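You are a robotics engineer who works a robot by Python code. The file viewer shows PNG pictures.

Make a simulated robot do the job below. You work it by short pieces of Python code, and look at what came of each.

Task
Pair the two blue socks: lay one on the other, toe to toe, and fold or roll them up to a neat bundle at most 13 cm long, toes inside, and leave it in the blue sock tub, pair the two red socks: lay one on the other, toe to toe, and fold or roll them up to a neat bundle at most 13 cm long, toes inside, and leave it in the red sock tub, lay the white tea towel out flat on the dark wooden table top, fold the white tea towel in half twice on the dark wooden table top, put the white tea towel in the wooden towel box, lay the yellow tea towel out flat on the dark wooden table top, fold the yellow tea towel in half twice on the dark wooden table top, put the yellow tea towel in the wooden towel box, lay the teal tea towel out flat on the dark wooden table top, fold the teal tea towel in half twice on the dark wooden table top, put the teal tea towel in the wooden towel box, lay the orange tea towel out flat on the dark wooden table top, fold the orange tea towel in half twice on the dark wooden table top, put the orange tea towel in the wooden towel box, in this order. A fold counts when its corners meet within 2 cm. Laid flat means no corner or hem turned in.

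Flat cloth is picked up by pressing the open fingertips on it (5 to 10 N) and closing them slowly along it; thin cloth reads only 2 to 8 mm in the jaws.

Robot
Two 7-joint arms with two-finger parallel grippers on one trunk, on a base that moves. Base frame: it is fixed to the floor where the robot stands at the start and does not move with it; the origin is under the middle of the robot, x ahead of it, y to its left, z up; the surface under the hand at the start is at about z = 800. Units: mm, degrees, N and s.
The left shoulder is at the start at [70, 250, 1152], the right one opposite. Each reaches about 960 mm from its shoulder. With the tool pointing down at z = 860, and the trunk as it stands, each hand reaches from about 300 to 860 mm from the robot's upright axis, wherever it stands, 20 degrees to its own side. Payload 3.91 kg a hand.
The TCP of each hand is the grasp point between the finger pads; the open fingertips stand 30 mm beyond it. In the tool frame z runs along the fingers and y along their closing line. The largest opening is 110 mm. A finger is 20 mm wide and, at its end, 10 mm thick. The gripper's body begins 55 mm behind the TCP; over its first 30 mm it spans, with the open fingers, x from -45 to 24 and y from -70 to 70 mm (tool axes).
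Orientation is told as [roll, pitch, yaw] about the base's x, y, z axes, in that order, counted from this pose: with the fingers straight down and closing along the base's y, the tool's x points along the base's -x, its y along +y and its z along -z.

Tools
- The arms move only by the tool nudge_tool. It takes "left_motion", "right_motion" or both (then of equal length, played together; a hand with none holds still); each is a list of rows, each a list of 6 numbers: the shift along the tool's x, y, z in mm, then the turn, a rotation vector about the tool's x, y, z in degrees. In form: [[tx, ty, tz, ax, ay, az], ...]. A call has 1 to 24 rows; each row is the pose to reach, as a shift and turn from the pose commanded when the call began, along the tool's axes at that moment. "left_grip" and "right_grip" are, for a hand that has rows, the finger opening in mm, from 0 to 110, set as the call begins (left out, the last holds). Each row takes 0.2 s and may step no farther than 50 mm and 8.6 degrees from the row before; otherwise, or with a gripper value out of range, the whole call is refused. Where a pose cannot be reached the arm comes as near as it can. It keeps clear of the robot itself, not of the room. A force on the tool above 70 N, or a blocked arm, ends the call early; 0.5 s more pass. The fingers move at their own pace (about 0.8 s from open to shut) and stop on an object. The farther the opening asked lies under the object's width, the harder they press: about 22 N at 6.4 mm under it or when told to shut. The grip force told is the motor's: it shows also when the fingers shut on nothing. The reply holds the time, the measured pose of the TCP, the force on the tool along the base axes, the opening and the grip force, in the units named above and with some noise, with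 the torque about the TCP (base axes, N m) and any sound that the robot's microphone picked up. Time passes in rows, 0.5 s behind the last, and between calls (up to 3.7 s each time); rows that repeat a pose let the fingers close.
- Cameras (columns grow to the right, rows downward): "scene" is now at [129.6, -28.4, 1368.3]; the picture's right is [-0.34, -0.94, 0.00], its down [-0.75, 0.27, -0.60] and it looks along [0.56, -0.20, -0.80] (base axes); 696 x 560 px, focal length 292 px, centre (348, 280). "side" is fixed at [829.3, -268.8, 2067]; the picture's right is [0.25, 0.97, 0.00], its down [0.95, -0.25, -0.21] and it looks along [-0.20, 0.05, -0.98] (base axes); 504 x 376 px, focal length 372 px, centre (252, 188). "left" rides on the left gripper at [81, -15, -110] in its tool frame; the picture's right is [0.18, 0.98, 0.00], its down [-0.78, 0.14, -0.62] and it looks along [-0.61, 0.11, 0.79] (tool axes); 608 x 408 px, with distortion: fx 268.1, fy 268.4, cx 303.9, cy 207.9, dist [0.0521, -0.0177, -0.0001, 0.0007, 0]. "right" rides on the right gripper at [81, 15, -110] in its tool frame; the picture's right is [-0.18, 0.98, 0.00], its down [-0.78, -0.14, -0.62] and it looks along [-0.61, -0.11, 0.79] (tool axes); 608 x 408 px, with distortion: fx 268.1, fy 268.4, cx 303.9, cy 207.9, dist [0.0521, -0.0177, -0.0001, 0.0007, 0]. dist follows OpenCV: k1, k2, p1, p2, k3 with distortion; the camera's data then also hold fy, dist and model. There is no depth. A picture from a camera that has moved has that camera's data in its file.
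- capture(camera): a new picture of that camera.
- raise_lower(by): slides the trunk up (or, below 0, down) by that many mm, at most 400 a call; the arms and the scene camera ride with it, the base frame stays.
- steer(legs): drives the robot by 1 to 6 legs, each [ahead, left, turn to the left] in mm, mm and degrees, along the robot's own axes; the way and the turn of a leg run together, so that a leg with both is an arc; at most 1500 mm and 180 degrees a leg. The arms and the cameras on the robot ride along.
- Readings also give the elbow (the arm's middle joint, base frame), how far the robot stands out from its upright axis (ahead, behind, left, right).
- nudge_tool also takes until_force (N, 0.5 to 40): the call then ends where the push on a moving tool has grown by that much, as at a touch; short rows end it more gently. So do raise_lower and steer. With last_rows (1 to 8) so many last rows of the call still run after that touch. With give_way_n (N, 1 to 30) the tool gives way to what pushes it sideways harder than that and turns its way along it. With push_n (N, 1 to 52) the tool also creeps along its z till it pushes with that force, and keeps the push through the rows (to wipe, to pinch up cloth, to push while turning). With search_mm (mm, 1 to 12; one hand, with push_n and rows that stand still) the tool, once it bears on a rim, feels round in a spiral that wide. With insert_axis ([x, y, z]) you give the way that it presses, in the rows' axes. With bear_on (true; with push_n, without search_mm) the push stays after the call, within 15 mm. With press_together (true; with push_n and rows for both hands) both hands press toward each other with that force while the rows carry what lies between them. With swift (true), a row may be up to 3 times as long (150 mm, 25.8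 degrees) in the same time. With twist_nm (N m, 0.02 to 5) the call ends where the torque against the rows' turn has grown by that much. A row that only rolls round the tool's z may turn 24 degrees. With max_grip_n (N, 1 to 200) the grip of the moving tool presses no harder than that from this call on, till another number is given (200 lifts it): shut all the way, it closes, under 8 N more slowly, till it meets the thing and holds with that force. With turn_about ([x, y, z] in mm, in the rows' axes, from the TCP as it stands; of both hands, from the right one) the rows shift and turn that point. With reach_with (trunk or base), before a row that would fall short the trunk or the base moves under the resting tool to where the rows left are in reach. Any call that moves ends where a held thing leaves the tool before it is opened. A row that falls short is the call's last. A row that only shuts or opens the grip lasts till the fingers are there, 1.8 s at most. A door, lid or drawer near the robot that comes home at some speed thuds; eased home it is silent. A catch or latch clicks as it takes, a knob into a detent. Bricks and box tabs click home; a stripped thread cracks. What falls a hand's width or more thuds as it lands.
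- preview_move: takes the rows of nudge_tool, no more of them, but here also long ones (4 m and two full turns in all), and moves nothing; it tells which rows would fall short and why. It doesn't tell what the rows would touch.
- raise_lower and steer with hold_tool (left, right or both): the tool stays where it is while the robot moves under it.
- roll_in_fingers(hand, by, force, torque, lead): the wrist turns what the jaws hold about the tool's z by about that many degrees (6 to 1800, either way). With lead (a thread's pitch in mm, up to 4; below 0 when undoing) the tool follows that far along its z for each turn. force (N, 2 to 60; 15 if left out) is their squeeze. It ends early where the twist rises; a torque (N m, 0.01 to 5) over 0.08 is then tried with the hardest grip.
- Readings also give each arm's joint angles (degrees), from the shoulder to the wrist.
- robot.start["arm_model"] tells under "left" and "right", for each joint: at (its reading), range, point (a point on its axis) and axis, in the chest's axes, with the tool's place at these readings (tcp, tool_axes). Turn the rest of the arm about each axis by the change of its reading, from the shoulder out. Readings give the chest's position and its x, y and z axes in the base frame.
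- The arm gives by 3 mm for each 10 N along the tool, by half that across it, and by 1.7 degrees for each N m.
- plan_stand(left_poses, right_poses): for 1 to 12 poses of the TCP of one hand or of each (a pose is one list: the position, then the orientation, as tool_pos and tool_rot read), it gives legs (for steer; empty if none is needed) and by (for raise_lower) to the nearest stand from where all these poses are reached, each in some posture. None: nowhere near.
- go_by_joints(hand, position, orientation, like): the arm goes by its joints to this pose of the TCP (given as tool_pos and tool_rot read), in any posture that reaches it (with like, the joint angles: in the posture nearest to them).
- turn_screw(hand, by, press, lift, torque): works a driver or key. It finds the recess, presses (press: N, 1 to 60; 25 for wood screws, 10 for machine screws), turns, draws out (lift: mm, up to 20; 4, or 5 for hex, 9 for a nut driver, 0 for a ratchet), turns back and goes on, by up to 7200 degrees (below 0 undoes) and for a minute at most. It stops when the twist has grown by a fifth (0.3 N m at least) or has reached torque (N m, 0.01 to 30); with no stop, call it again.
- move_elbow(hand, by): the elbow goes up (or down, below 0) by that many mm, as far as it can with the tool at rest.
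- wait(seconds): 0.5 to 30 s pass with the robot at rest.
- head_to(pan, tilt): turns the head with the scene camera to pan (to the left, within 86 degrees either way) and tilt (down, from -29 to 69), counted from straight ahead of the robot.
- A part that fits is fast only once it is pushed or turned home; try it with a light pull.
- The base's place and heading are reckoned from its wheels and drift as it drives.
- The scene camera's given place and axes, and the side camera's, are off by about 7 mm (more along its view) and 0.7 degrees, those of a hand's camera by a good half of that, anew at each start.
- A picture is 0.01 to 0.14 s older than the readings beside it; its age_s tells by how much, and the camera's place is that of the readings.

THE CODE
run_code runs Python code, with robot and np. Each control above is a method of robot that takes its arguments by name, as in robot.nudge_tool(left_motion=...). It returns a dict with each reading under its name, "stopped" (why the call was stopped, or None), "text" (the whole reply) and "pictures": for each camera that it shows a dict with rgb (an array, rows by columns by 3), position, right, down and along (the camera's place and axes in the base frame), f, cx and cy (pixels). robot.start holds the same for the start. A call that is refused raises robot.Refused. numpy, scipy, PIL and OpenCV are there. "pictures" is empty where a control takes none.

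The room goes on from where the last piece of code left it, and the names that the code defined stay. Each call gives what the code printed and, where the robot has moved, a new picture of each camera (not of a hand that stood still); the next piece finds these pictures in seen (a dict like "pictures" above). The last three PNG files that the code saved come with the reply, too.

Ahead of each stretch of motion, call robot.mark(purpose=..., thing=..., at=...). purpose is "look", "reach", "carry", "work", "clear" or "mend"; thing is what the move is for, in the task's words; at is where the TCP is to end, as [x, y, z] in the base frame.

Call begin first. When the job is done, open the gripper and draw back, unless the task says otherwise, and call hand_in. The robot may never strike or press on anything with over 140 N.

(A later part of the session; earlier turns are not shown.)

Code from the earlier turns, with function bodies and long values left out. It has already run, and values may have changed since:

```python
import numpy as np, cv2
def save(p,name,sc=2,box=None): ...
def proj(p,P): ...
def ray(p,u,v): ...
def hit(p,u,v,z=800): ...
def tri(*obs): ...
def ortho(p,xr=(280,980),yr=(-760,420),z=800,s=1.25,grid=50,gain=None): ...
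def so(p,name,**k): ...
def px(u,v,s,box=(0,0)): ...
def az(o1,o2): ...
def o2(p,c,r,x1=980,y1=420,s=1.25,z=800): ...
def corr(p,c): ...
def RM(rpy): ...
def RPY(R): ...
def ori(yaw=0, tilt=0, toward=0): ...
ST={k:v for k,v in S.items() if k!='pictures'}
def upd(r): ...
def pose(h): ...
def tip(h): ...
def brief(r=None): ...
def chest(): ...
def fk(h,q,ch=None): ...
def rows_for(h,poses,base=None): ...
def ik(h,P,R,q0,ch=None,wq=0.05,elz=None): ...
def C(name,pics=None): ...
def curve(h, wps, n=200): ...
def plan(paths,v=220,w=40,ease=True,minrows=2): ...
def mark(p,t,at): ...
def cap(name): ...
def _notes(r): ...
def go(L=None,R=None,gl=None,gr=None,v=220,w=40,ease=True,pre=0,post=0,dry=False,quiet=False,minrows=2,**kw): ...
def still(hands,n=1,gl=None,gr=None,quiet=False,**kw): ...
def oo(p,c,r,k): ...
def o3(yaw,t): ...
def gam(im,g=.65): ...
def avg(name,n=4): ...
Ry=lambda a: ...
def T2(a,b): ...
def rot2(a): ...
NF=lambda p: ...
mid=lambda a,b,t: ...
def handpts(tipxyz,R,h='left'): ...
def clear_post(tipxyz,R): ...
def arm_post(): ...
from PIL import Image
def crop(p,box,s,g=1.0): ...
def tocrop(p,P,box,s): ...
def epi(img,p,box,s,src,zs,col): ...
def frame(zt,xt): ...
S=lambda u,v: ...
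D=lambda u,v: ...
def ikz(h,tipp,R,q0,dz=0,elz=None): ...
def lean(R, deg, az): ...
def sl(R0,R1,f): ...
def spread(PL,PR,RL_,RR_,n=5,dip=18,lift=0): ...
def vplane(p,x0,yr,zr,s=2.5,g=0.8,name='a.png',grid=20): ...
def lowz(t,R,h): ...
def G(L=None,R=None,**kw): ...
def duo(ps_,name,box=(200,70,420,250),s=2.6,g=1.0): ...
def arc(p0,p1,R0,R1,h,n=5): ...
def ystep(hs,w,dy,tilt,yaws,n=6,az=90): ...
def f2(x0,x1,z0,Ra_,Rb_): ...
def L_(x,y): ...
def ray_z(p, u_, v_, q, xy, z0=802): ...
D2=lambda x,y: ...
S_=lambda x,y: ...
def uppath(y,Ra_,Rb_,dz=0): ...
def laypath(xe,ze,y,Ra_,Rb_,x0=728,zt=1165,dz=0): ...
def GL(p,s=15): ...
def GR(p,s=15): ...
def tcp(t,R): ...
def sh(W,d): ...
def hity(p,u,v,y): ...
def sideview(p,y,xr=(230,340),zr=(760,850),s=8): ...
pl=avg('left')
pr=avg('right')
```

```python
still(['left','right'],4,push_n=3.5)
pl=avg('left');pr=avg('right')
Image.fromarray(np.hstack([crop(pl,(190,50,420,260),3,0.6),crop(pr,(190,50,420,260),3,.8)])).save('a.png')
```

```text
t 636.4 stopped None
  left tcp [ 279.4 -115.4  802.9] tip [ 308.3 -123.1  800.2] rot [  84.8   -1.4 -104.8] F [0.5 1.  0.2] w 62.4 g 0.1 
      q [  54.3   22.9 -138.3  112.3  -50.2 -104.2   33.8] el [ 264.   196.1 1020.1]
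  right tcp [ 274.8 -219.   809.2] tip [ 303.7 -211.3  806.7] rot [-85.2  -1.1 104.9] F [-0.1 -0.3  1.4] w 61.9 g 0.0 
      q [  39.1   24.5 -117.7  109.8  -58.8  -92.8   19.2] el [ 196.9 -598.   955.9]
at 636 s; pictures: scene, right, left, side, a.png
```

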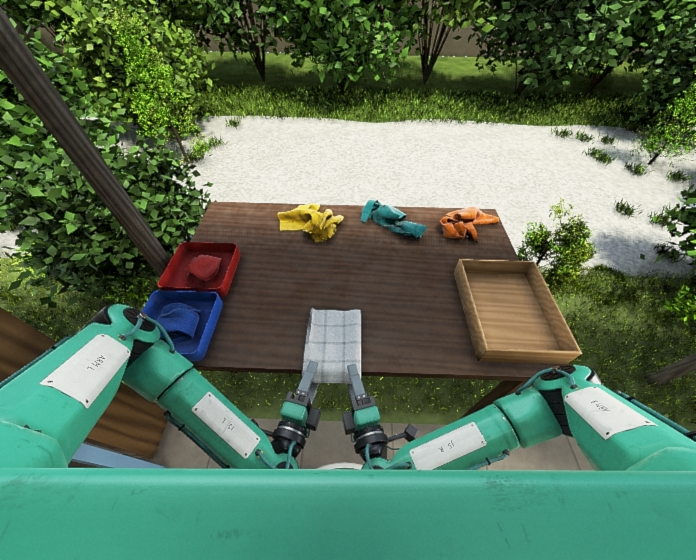

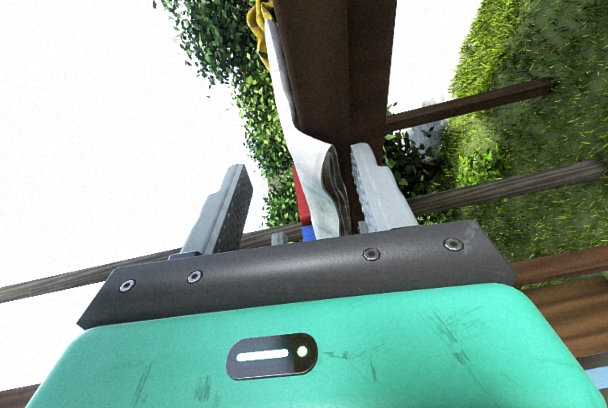

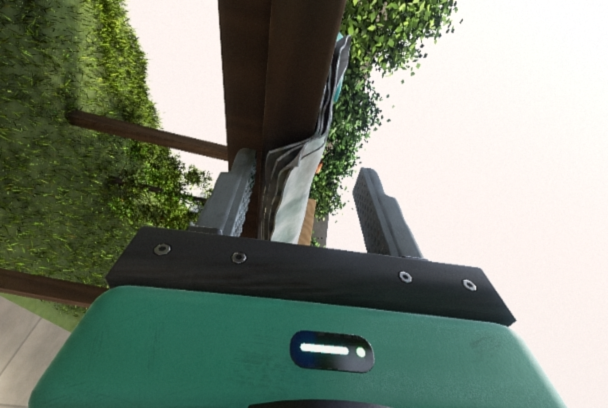

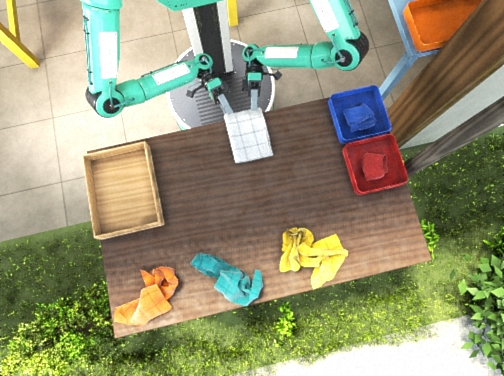

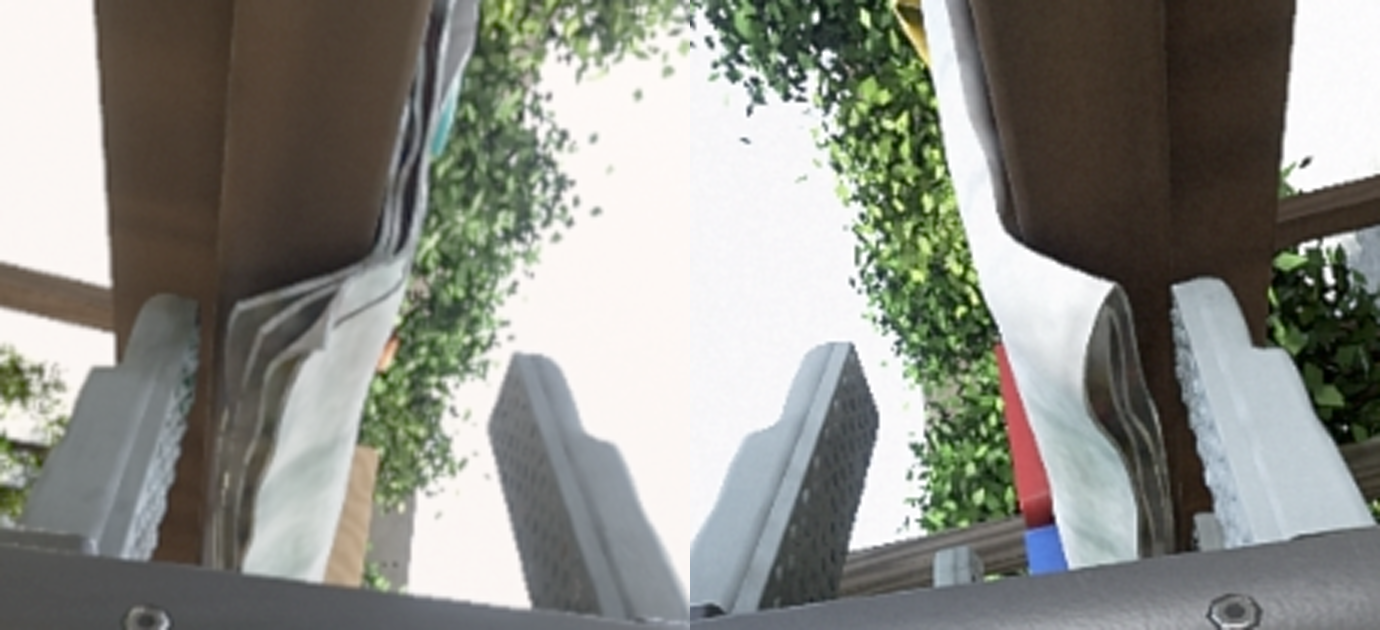

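```python
a,b=tip('left'),tip('right')
go(L=[(a+[-2,0,1],None)],R=[(b+[-2,0,1],None)],gl=0,gr=0,post=2)
pl=avg('left');pr=avg('right');ps=avg('scene')
Image.fromarray(np.hstack([crop(pl,(190,50,420,260),3,0.6),crop(pr,(190,50,420,260),3,.8)])).save('a.png')
so(ps,'c.png',xr=(230,520),yr=(-300,-50),z=802,s=3.2,grid=20)
```

```text
t 637.5 stopped None
  left tcp [ 276.6 -115.4  803.6] tip [ 305.4 -123.3  801. ] rot [  85.1   -1.5 -105.1] F [-2.1  1.1  3.1] w 4.4 g 21.7 
      q [  52.1   25.  -135.5  112.4  -53.1 -102.    31.9] el [ 251.  208. 1013.]
  right tcp [ 273.2 -218.8  810.1] tip [ 302.1 -211.1  807.7] rot [-85.4  -1.  104.9] F [ 0.  -0.5  1.4] w 4.9 g 22.5 
      q [  38.9   24.5 -117.8  109.8  -59.1  -93.    19.1] el [ 195.9 -598.   955.9]
at 638 s; pictures: scene, right, left, side, a.png, c.png
```

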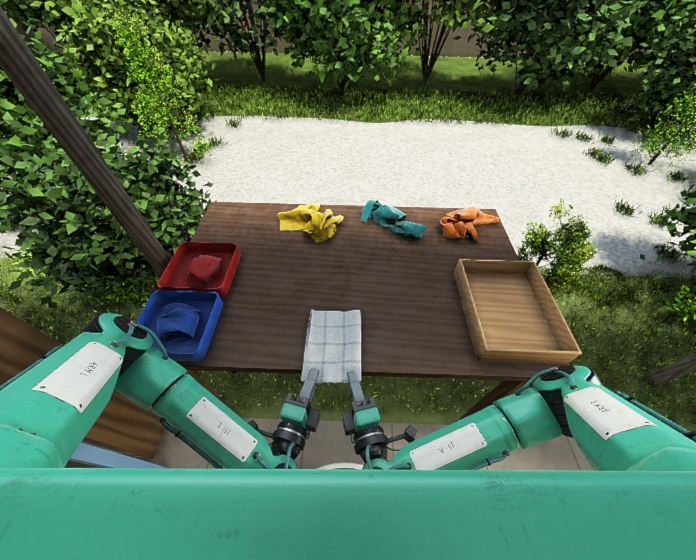

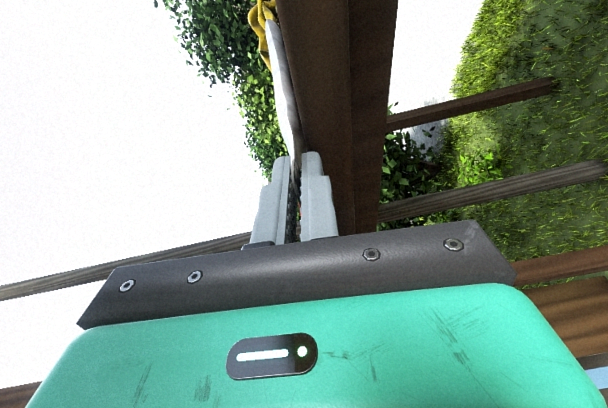

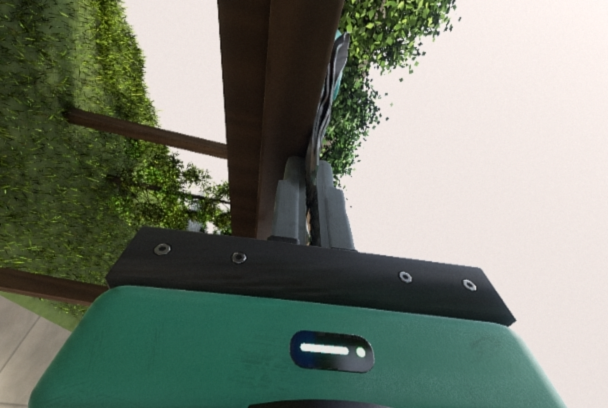

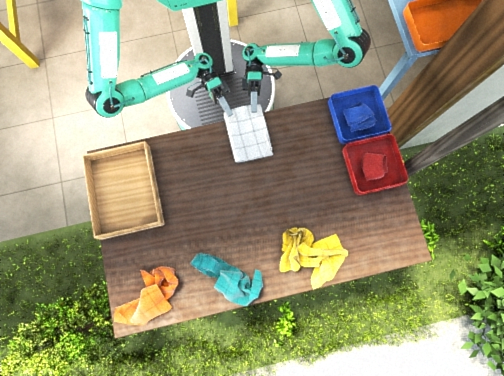

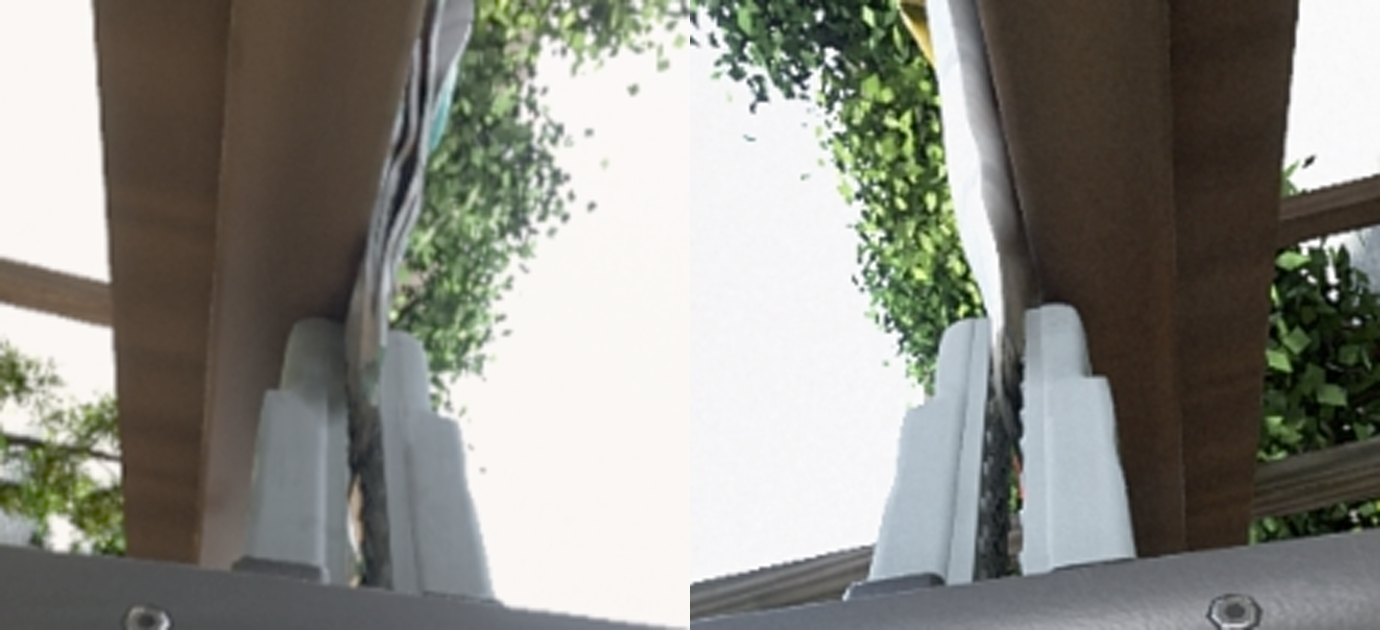

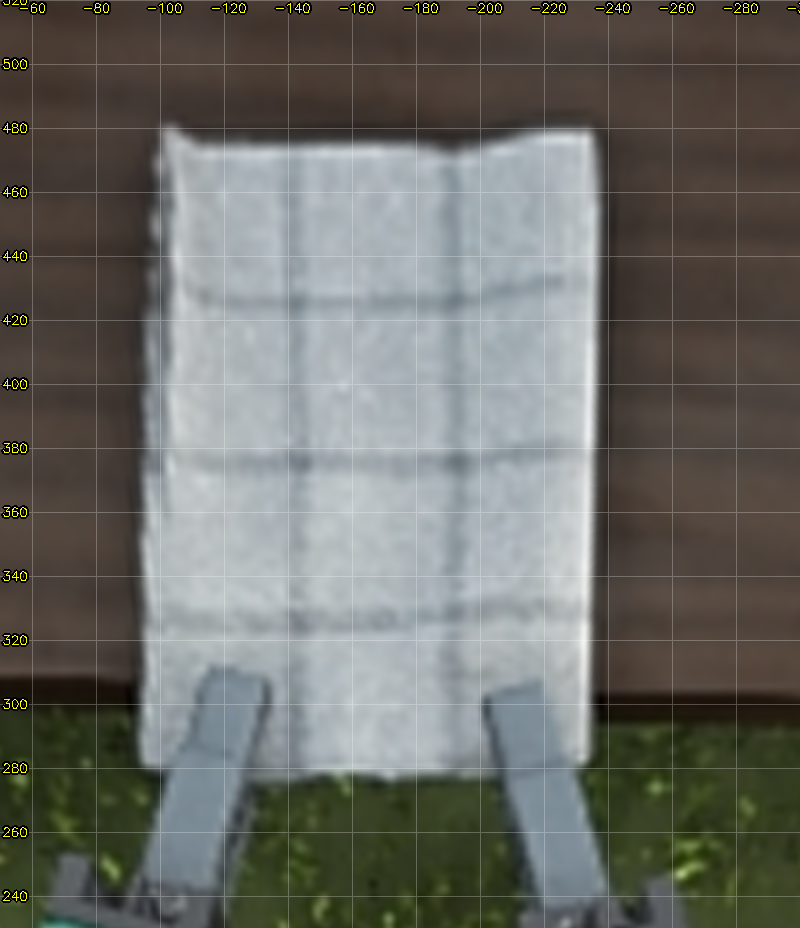

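```python
def pair(path,a,b):
    # path: list of (dx,dy,dz,pitch) from tips a,b
    return [(a+[x,y,z],GL(p)) for x,y,z,p in path],[(b+[x,y,z],GR(p)) for x,y,z,p in path]
a,b=tip('left'),tip('right'); dLR=b-a; print(dLR)
WL,WR=pair([(-1,0,24,79),(35,0,95,55),(92,-8,172,27),(150,-45,262,8)],a,b)
mark('carry','white tea towel',(590,-586,980))
G(L=WL,R=WR,v=150,w=40)
upd(robot.steer(legs=[[0,-220,0]]));print(ST['robot x, y, heading'],ST['stopped']);brief()
ps=avg('scene');pd=avg('side')
save(ps,'a.png',3,(250,180,560,420));so(ps,'b.png',xr=(290,680),yr=(-800,-450),z=859,s=2.4,grid=20)
```

```text
[ -3.4 -87.8   6.7]
t 640.8 stopped None
  left tcp [ 453.1 -160.6 1091.9] tip [ 457.2 -168.2 1063.2] rot [  8.3 -14.5 -92. ] F [-0.3 -0.7 -0.2] w 4.4 g 22.2 
      q [ 89.9  31.3 -85.9 108.6  86.5 -77.7 -13.3] el [ 321.1  243.  1251. ]
  right tcp [ 448.3 -263.5 1098.4] tip [ 452.3 -255.6 1069.7] rot [ -8.2 -15.   92.3] F [-0.1  1.2 -0.2] w 4.7 g 21.6 
      q [ 73.6  32.1 -64.9 111.1  78.7 -93.  -17.3] el [ 306.9 -645.  1160. ]
[-102.2, -422.5, 0.4] None
t 642.5 stopped None
  left tcp [ 452.2 -387.6 1091.8] tip [ 456.3 -395.  1063. ] rot [  8.3 -14.2 -91.9] F [-0.2 -1.1  0. ] w 4.4 g 22.4 
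      q [ 89.9  31.5 -85.9 108.7  86.4 -77.7 -13.4] el [ 318.9   22.1 1250.9]
  right tcp [ 448.1 -490.4 1097.8] tip [ 452.  -482.4 1069.2] rot [ -8.2 -15.3  92.4] F [-0.2  0.5 -0.3] w 4.7 g 21.6 
      q [ 73.6  31.9 -65.  111.1  78.6 -93.  -17.1] el [ 308.1 -865.8 1160.1]
at 644 s; pictures: scene, right, left, side, a.png, b.png
```

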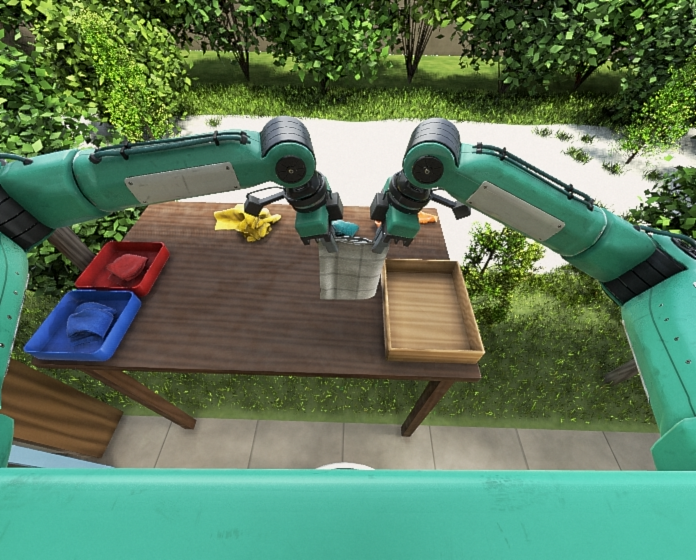

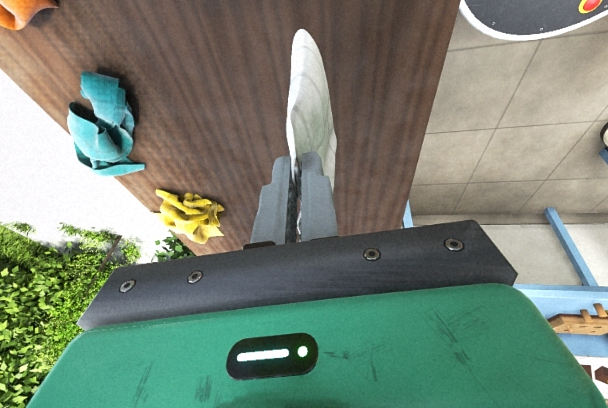

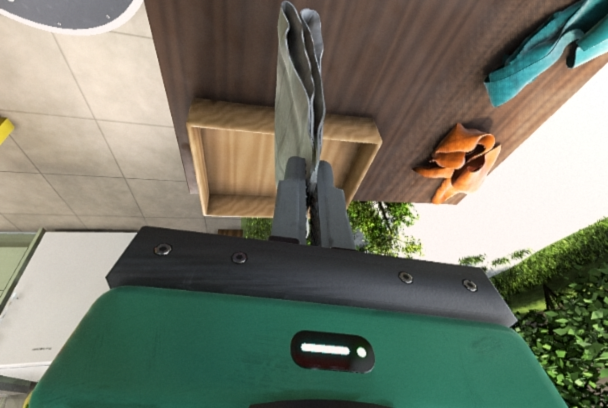

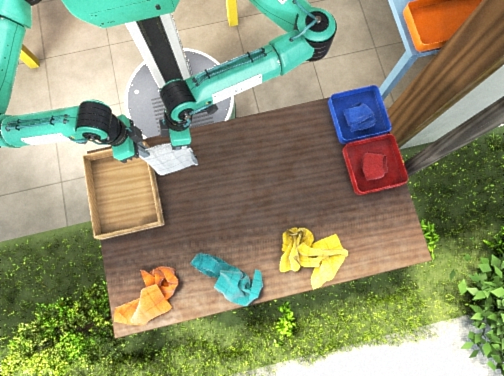

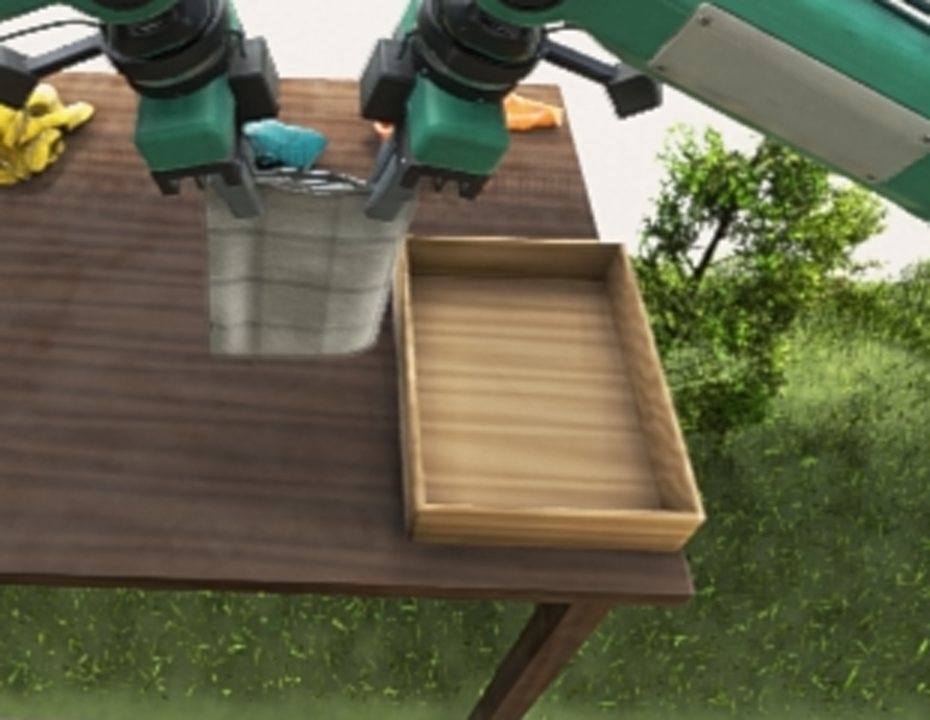

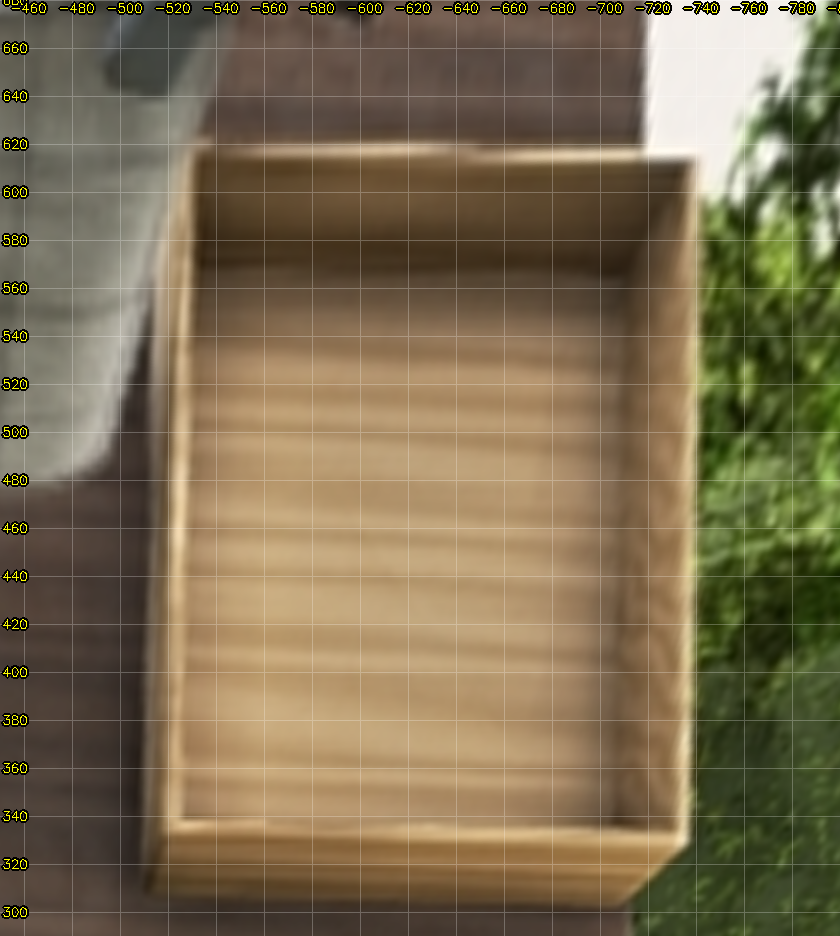

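```python
dLR=np.array([-3.8,-90.3,6.5])
def pr2(P): return [(np.array(p[:3],float),GL(p[3])) for p in P],[(np.array(p[:3],float)+dLR,GR(p[3])) for p in P]
yb=-601
WL,WR=pr2([(560,-560,1062,5),(597,yb,1030,4),(595,yb,984,5),(565,yb,967,10),(522,yb,927,17)])
G(L=WL[:2],R=WR[:2],v=160,quiet=True,post=2)
G(L=WL[2:],R=WR[2:],v=90)
ps=avg('scene');pl=avg('left');pr=avg('right')
save(ps,'a.png',5,(350,220,520,380));Image.fromarray(np.hstack([crop(pl,(170,0,450,260),2.5,0.8),crop(pr,(170,0,450,260),2.5,.9)])).save('b.png')
```

```text
t 648.6 stopped None
  left tcp [ 513.9 -594.8  954.8] tip [ 522.3 -602.7  927.1] rot [ 17.3 -14.6 -94.3] F [-0.2 -6.2 -0.6] w 4.4 g 21.8 
      q [ 82.2   0.2 -97.5  77.9  69.3 -63.1  -8.9] el [ 363.9 -189.1 1192.9]
  right tcp [ 510.  -698.7  961.6] tip [ 518.4 -690.8  933.9] rot [-17.5 -14.6  94.6] F [-0.2  6.3  0.8] w 4.7 g 22.2 
      q [ 56.7  56.  -63.1 105.2  71.5 -70.4 -47.7] el [ 175.1 -993.1 1125.9]
at 649 s; pictures: scene, right, left, side, a.png, b.png
```

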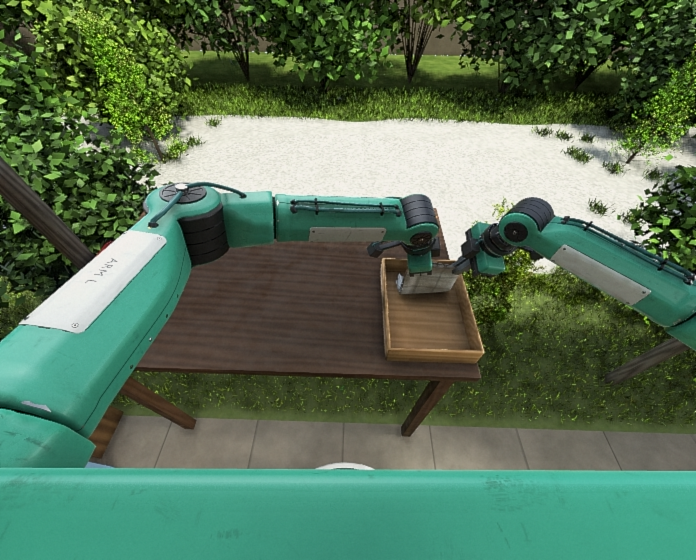

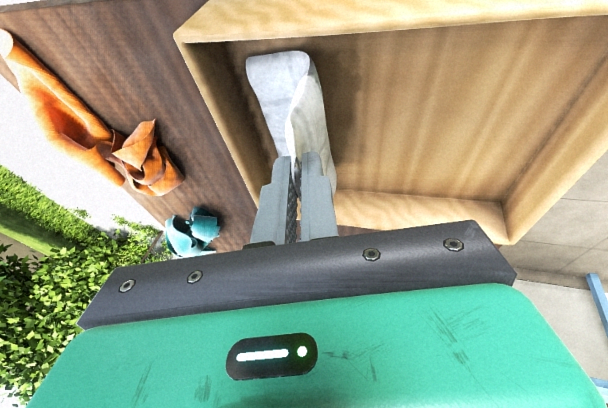

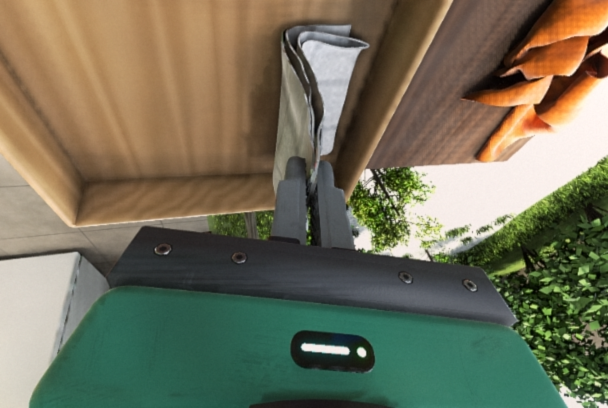

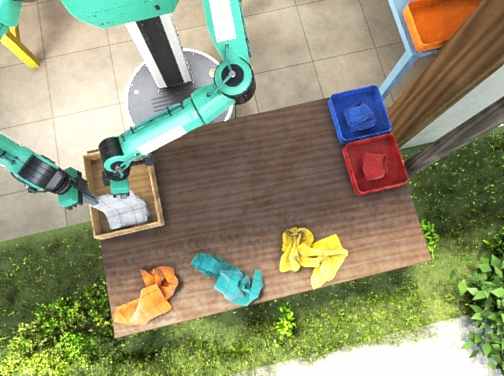

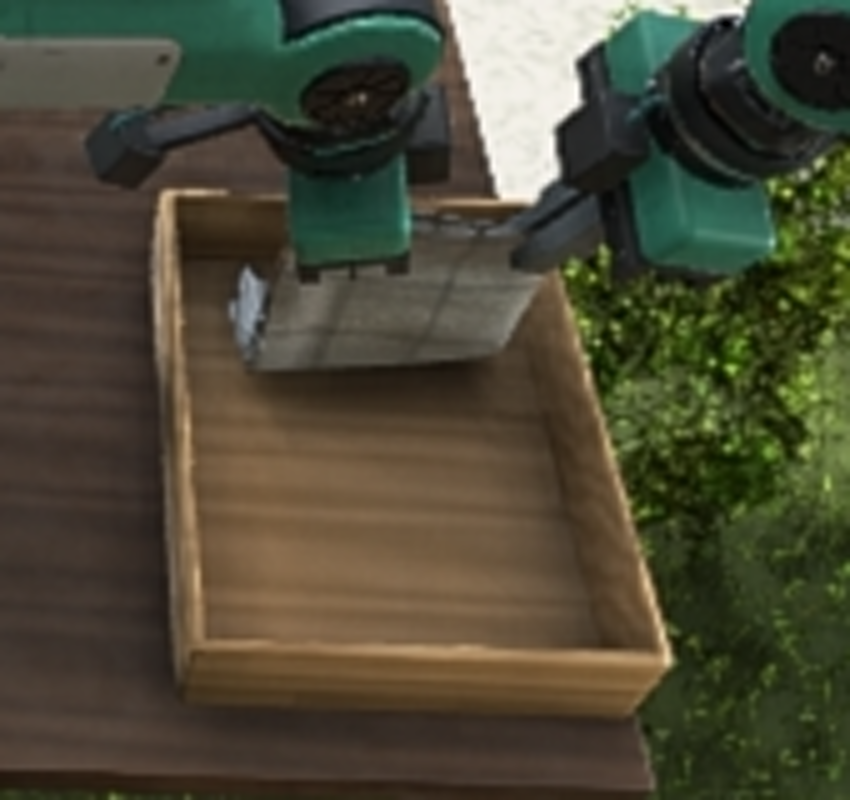

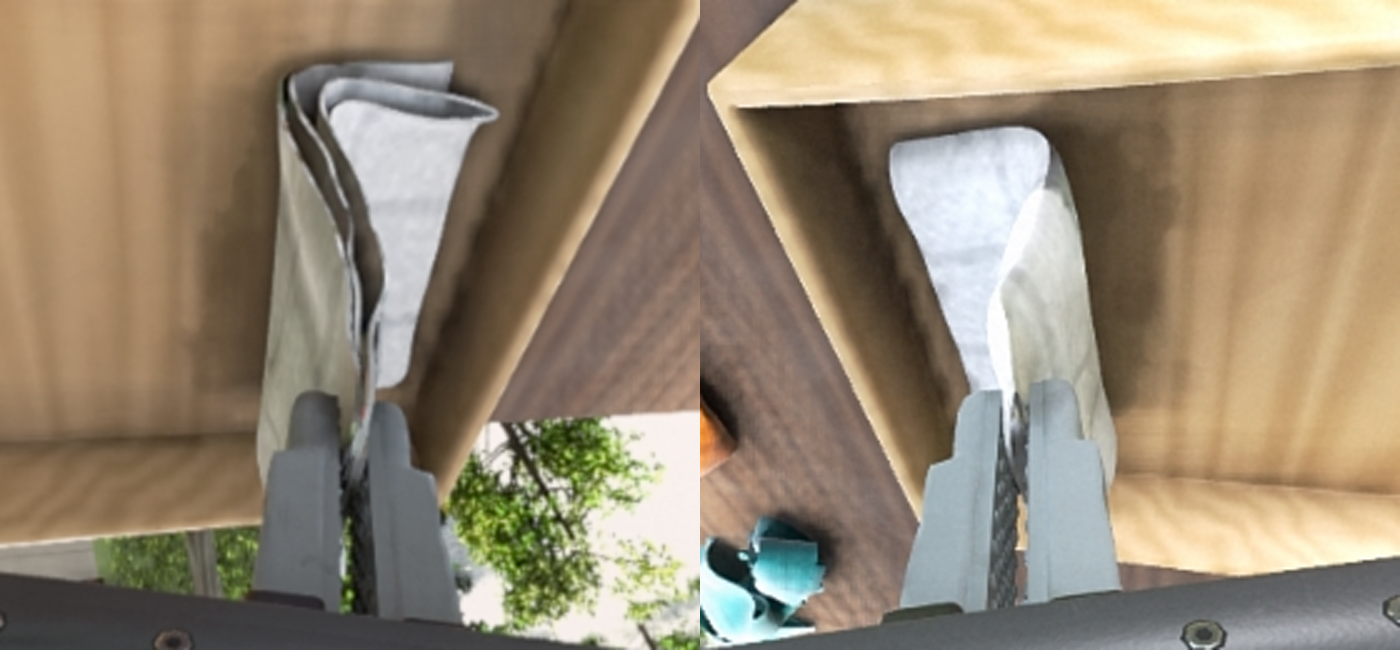

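```python
print(hit(pl,351,25,804),hit(pl,368,45,812),hit(pr,246,60,814))
so(pl,'a.png',xr=(300,640),yr=(-760,-500),z=803,s=2.6,grid=20)
so(pr,'b.png',xr=(300,640),yr=(-760,-500),z=865,s=2.6,grid=20)
so(pl,'c.png',xr=(300,640),yr=(-760,-500),z=857,s=2.6,grid=20)
```

```text
[ 583.4 -565.2  804. ] [ 599.8 -575.6  812. ] [ 598.1 -693.2  814. ]
at 649 s; pictures: a.png, b.png, c.png
```

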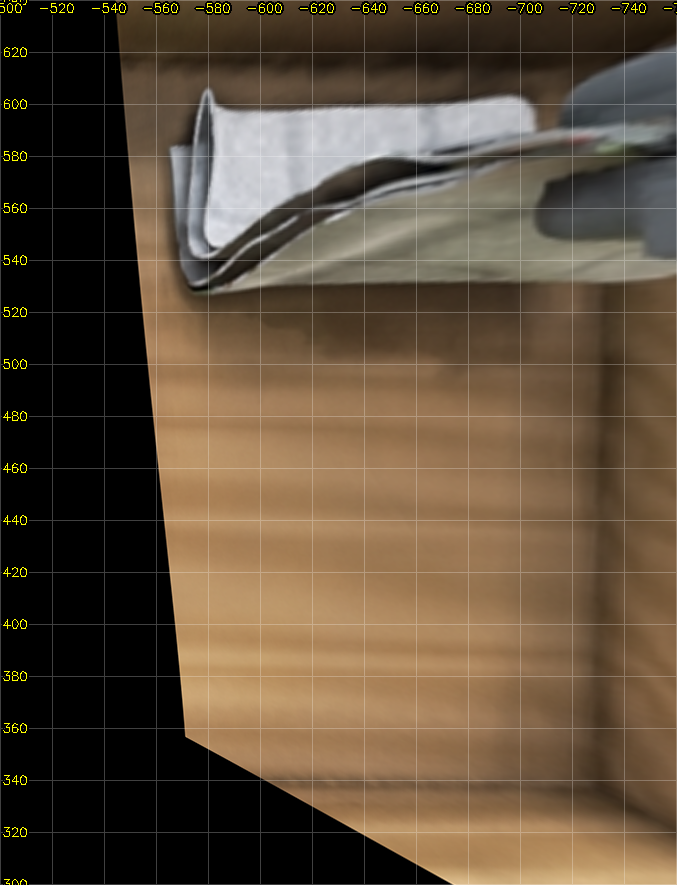

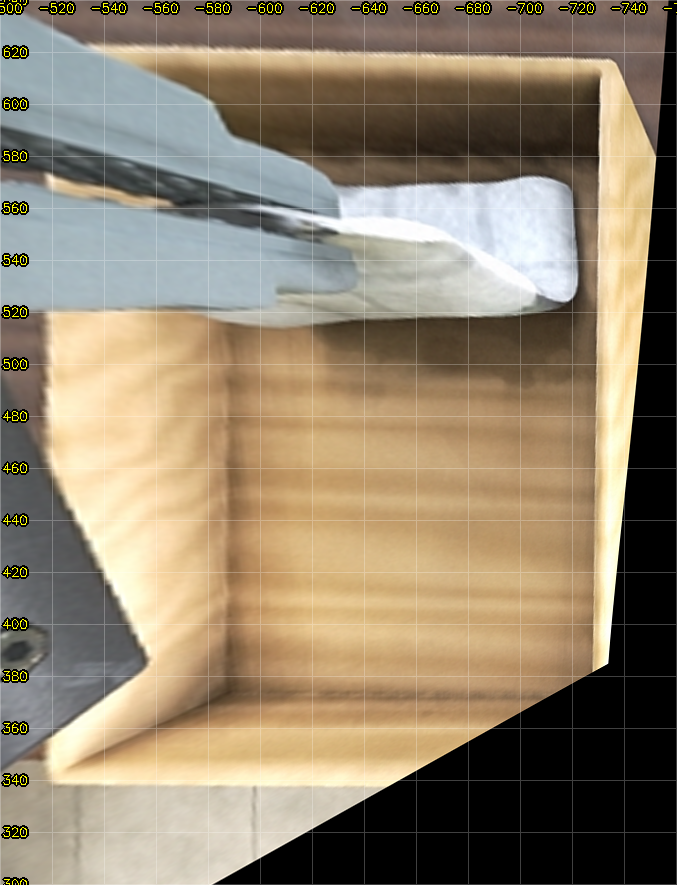

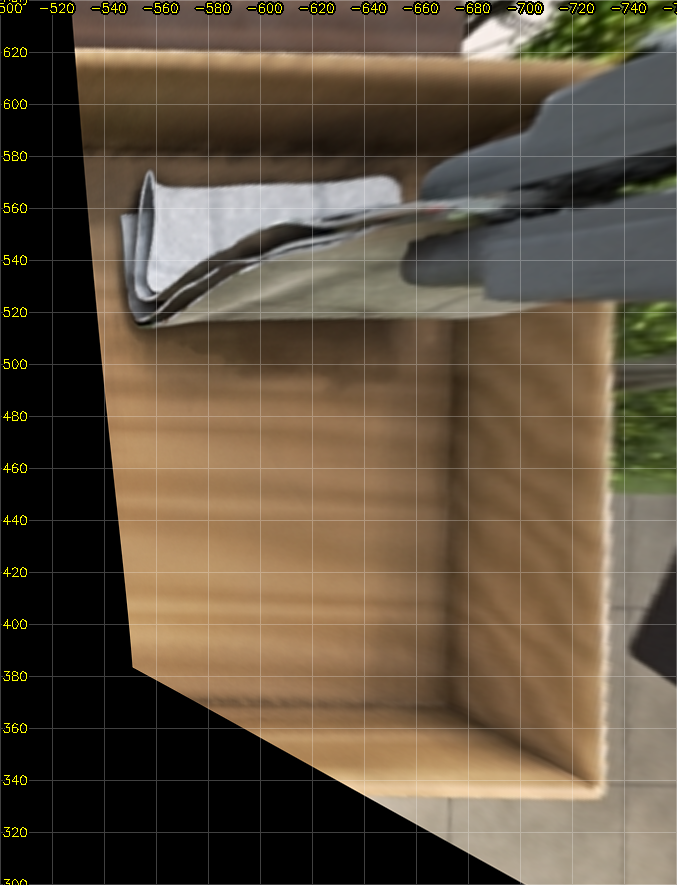

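```python
dLR=np.array([-3.8,-87.5,6.5]); yb=-601
WL,WR=pr2([(470,yb,878,22),(436,yb,845,25),(420,yb,831,25)])
mark('carry','white tea towel',(420,yb,831))
G(L=WL,R=WR,v=90,until_force=None) if False else G(L=WL,R=WR,v=90)
ps=avg('scene');pl=avg('left');pr=avg('right')
save(ps,'a.png',5,(350,220,520,380));Image.fromarray(np.hstack([crop(pl,(200,0,520,260),2.2,0.8),crop(pr,(100,0,420,260),2.2,.9)])).save('b.png')
```

```text
t 651.0 stopped None
  left tcp [ 408.3 -593.1  858.1] tip [ 420.4 -600.9  831.8] rot [ 25.5 -13.7 -96.2] F [ 0.  -6.1 -0.6] w 4.4 g 21.9 
      q [  74.1    0.2 -107.5   92.3   43.6  -63.6   14.6] el [ 351.9 -189.1 1136. ]
  right tcp [ 404.3 -696.5  863.9] tip [ 416.7 -688.9  837.6] rot [-25.9 -13.4  96.2] F [-0.2  6.5  0.9] w 4.7 g 22.2 
      q [ 39.1  64.6 -67.1 119.8  46.8 -53.1 -33.7] el [   95.  -1025.   1109.8]
at 651 s; pictures: scene, right, left, side, a.png, b.png
```

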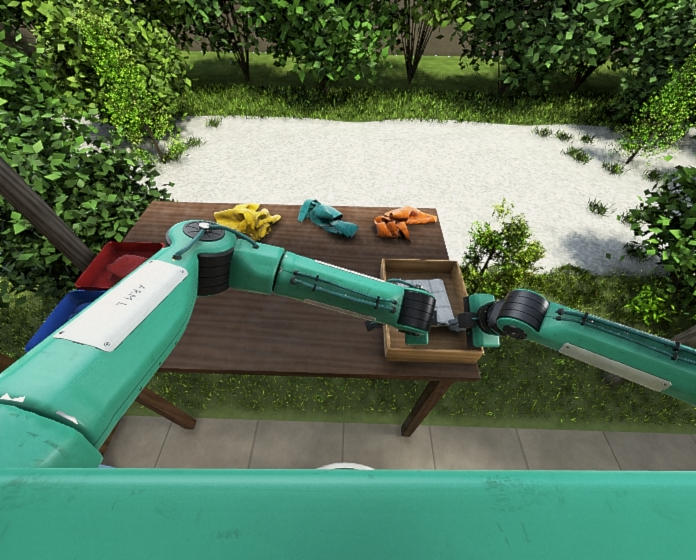

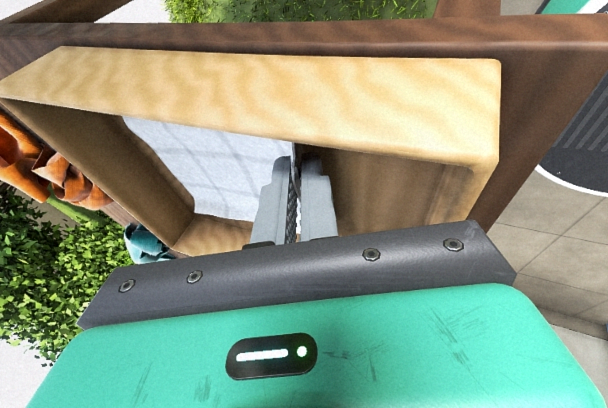

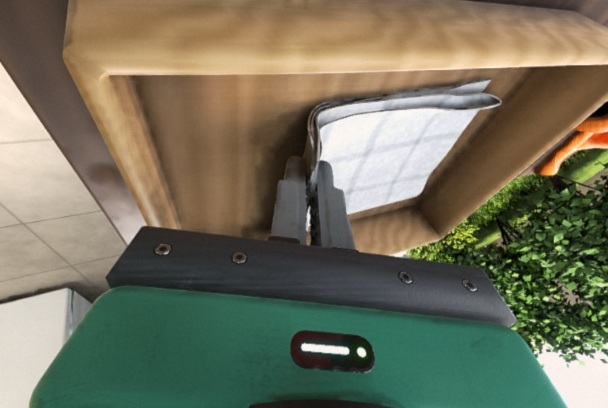

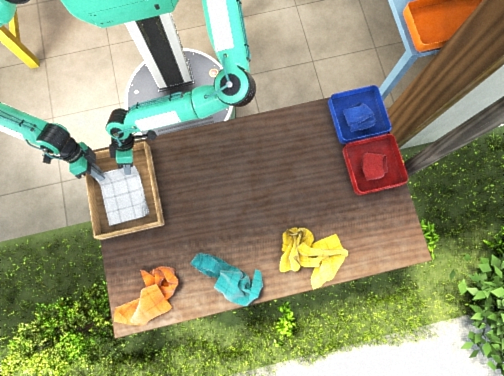

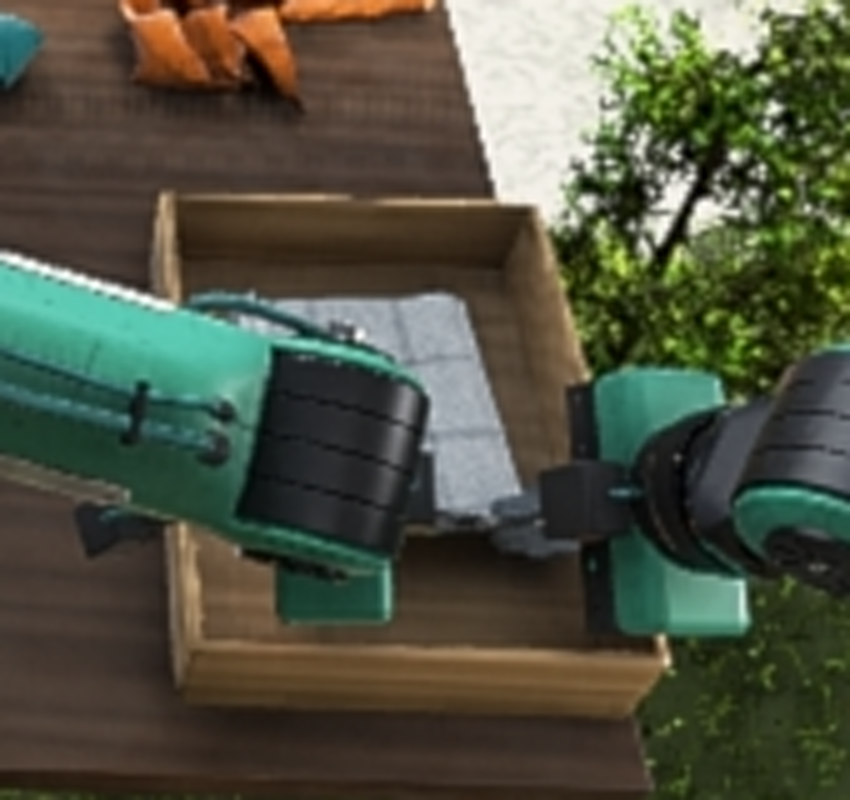

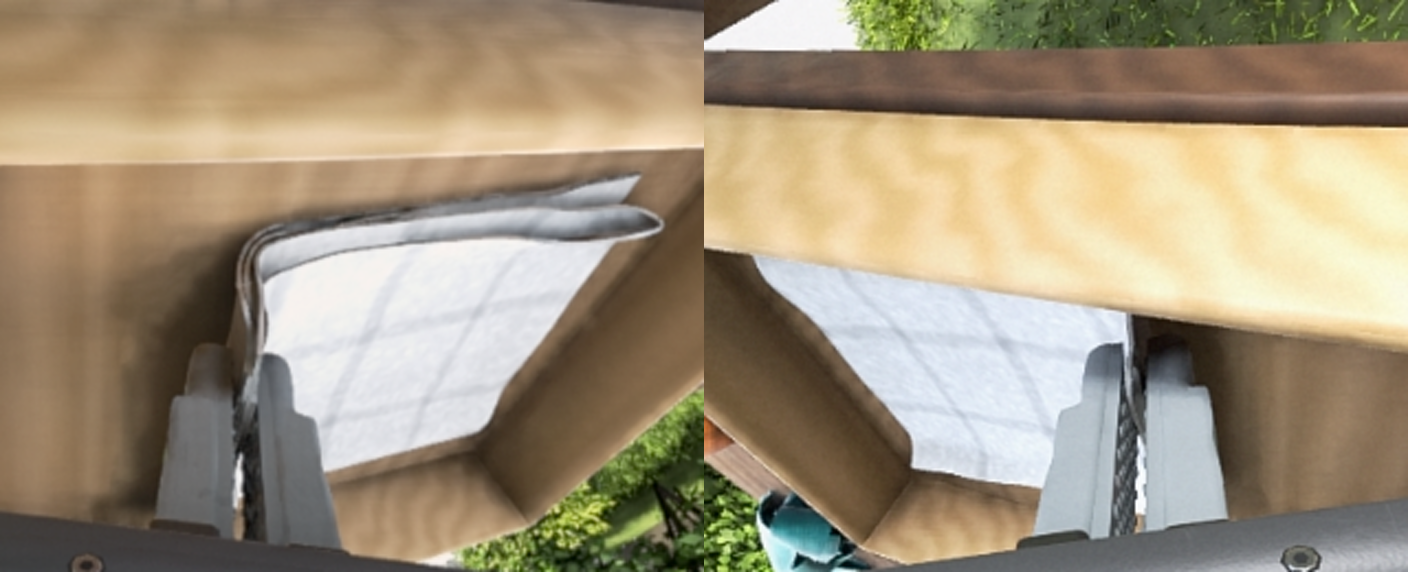

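```python
mark('clear','white tea towel',(395,yb,900))
WL,WR=pr2([(412,yb,831,20),(398,yb,833,11),(394,yb,850,4),(398,yb+6,905,2)])
G(L=WL,R=WR,gl=44,gr=44,v=70,w=25,pre=1)
ps=avg('scene');pl=avg('left');pr=avg('right')
so(pl,'a.png',xr=(330,640),yr=(-760,-500),z=807,s=3,grid=20);Image.fromarray(np.hstack([crop(pl,(200,0,520,260),2.2,0.8),crop(pr,(100,0,420,260),2.2,.9)])).save('b.png')
```

```text
t 655.8 stopped None
  left tcp [ 396.7 -583.2  933.7] tip [ 398.  -590.7  904.7] rot [  2.7 -14.4 -90.6] F [-0.3  0.2  0.5] w 44.5 g 0.1 
      q [ 78.5   3.3 -96.7  91.4  75.5 -68.5  -0.2] el [ 360.  -167.9 1169. ]
  right tcp [ 393.  -689.3  940.2] tip [ 394.  -681.7  911.2] rot [ -2.  -14.6  90.7] F [-0.2  0.1 -0.4] w 43.7 g 0.0 
      q [ 52.   61.5 -64.1 117.2  78.5 -77.7 -39.5] el [  139.  -1014.1  1130.9]
at 656 s; pictures: scene, right, left, side, a.png, b.png
```

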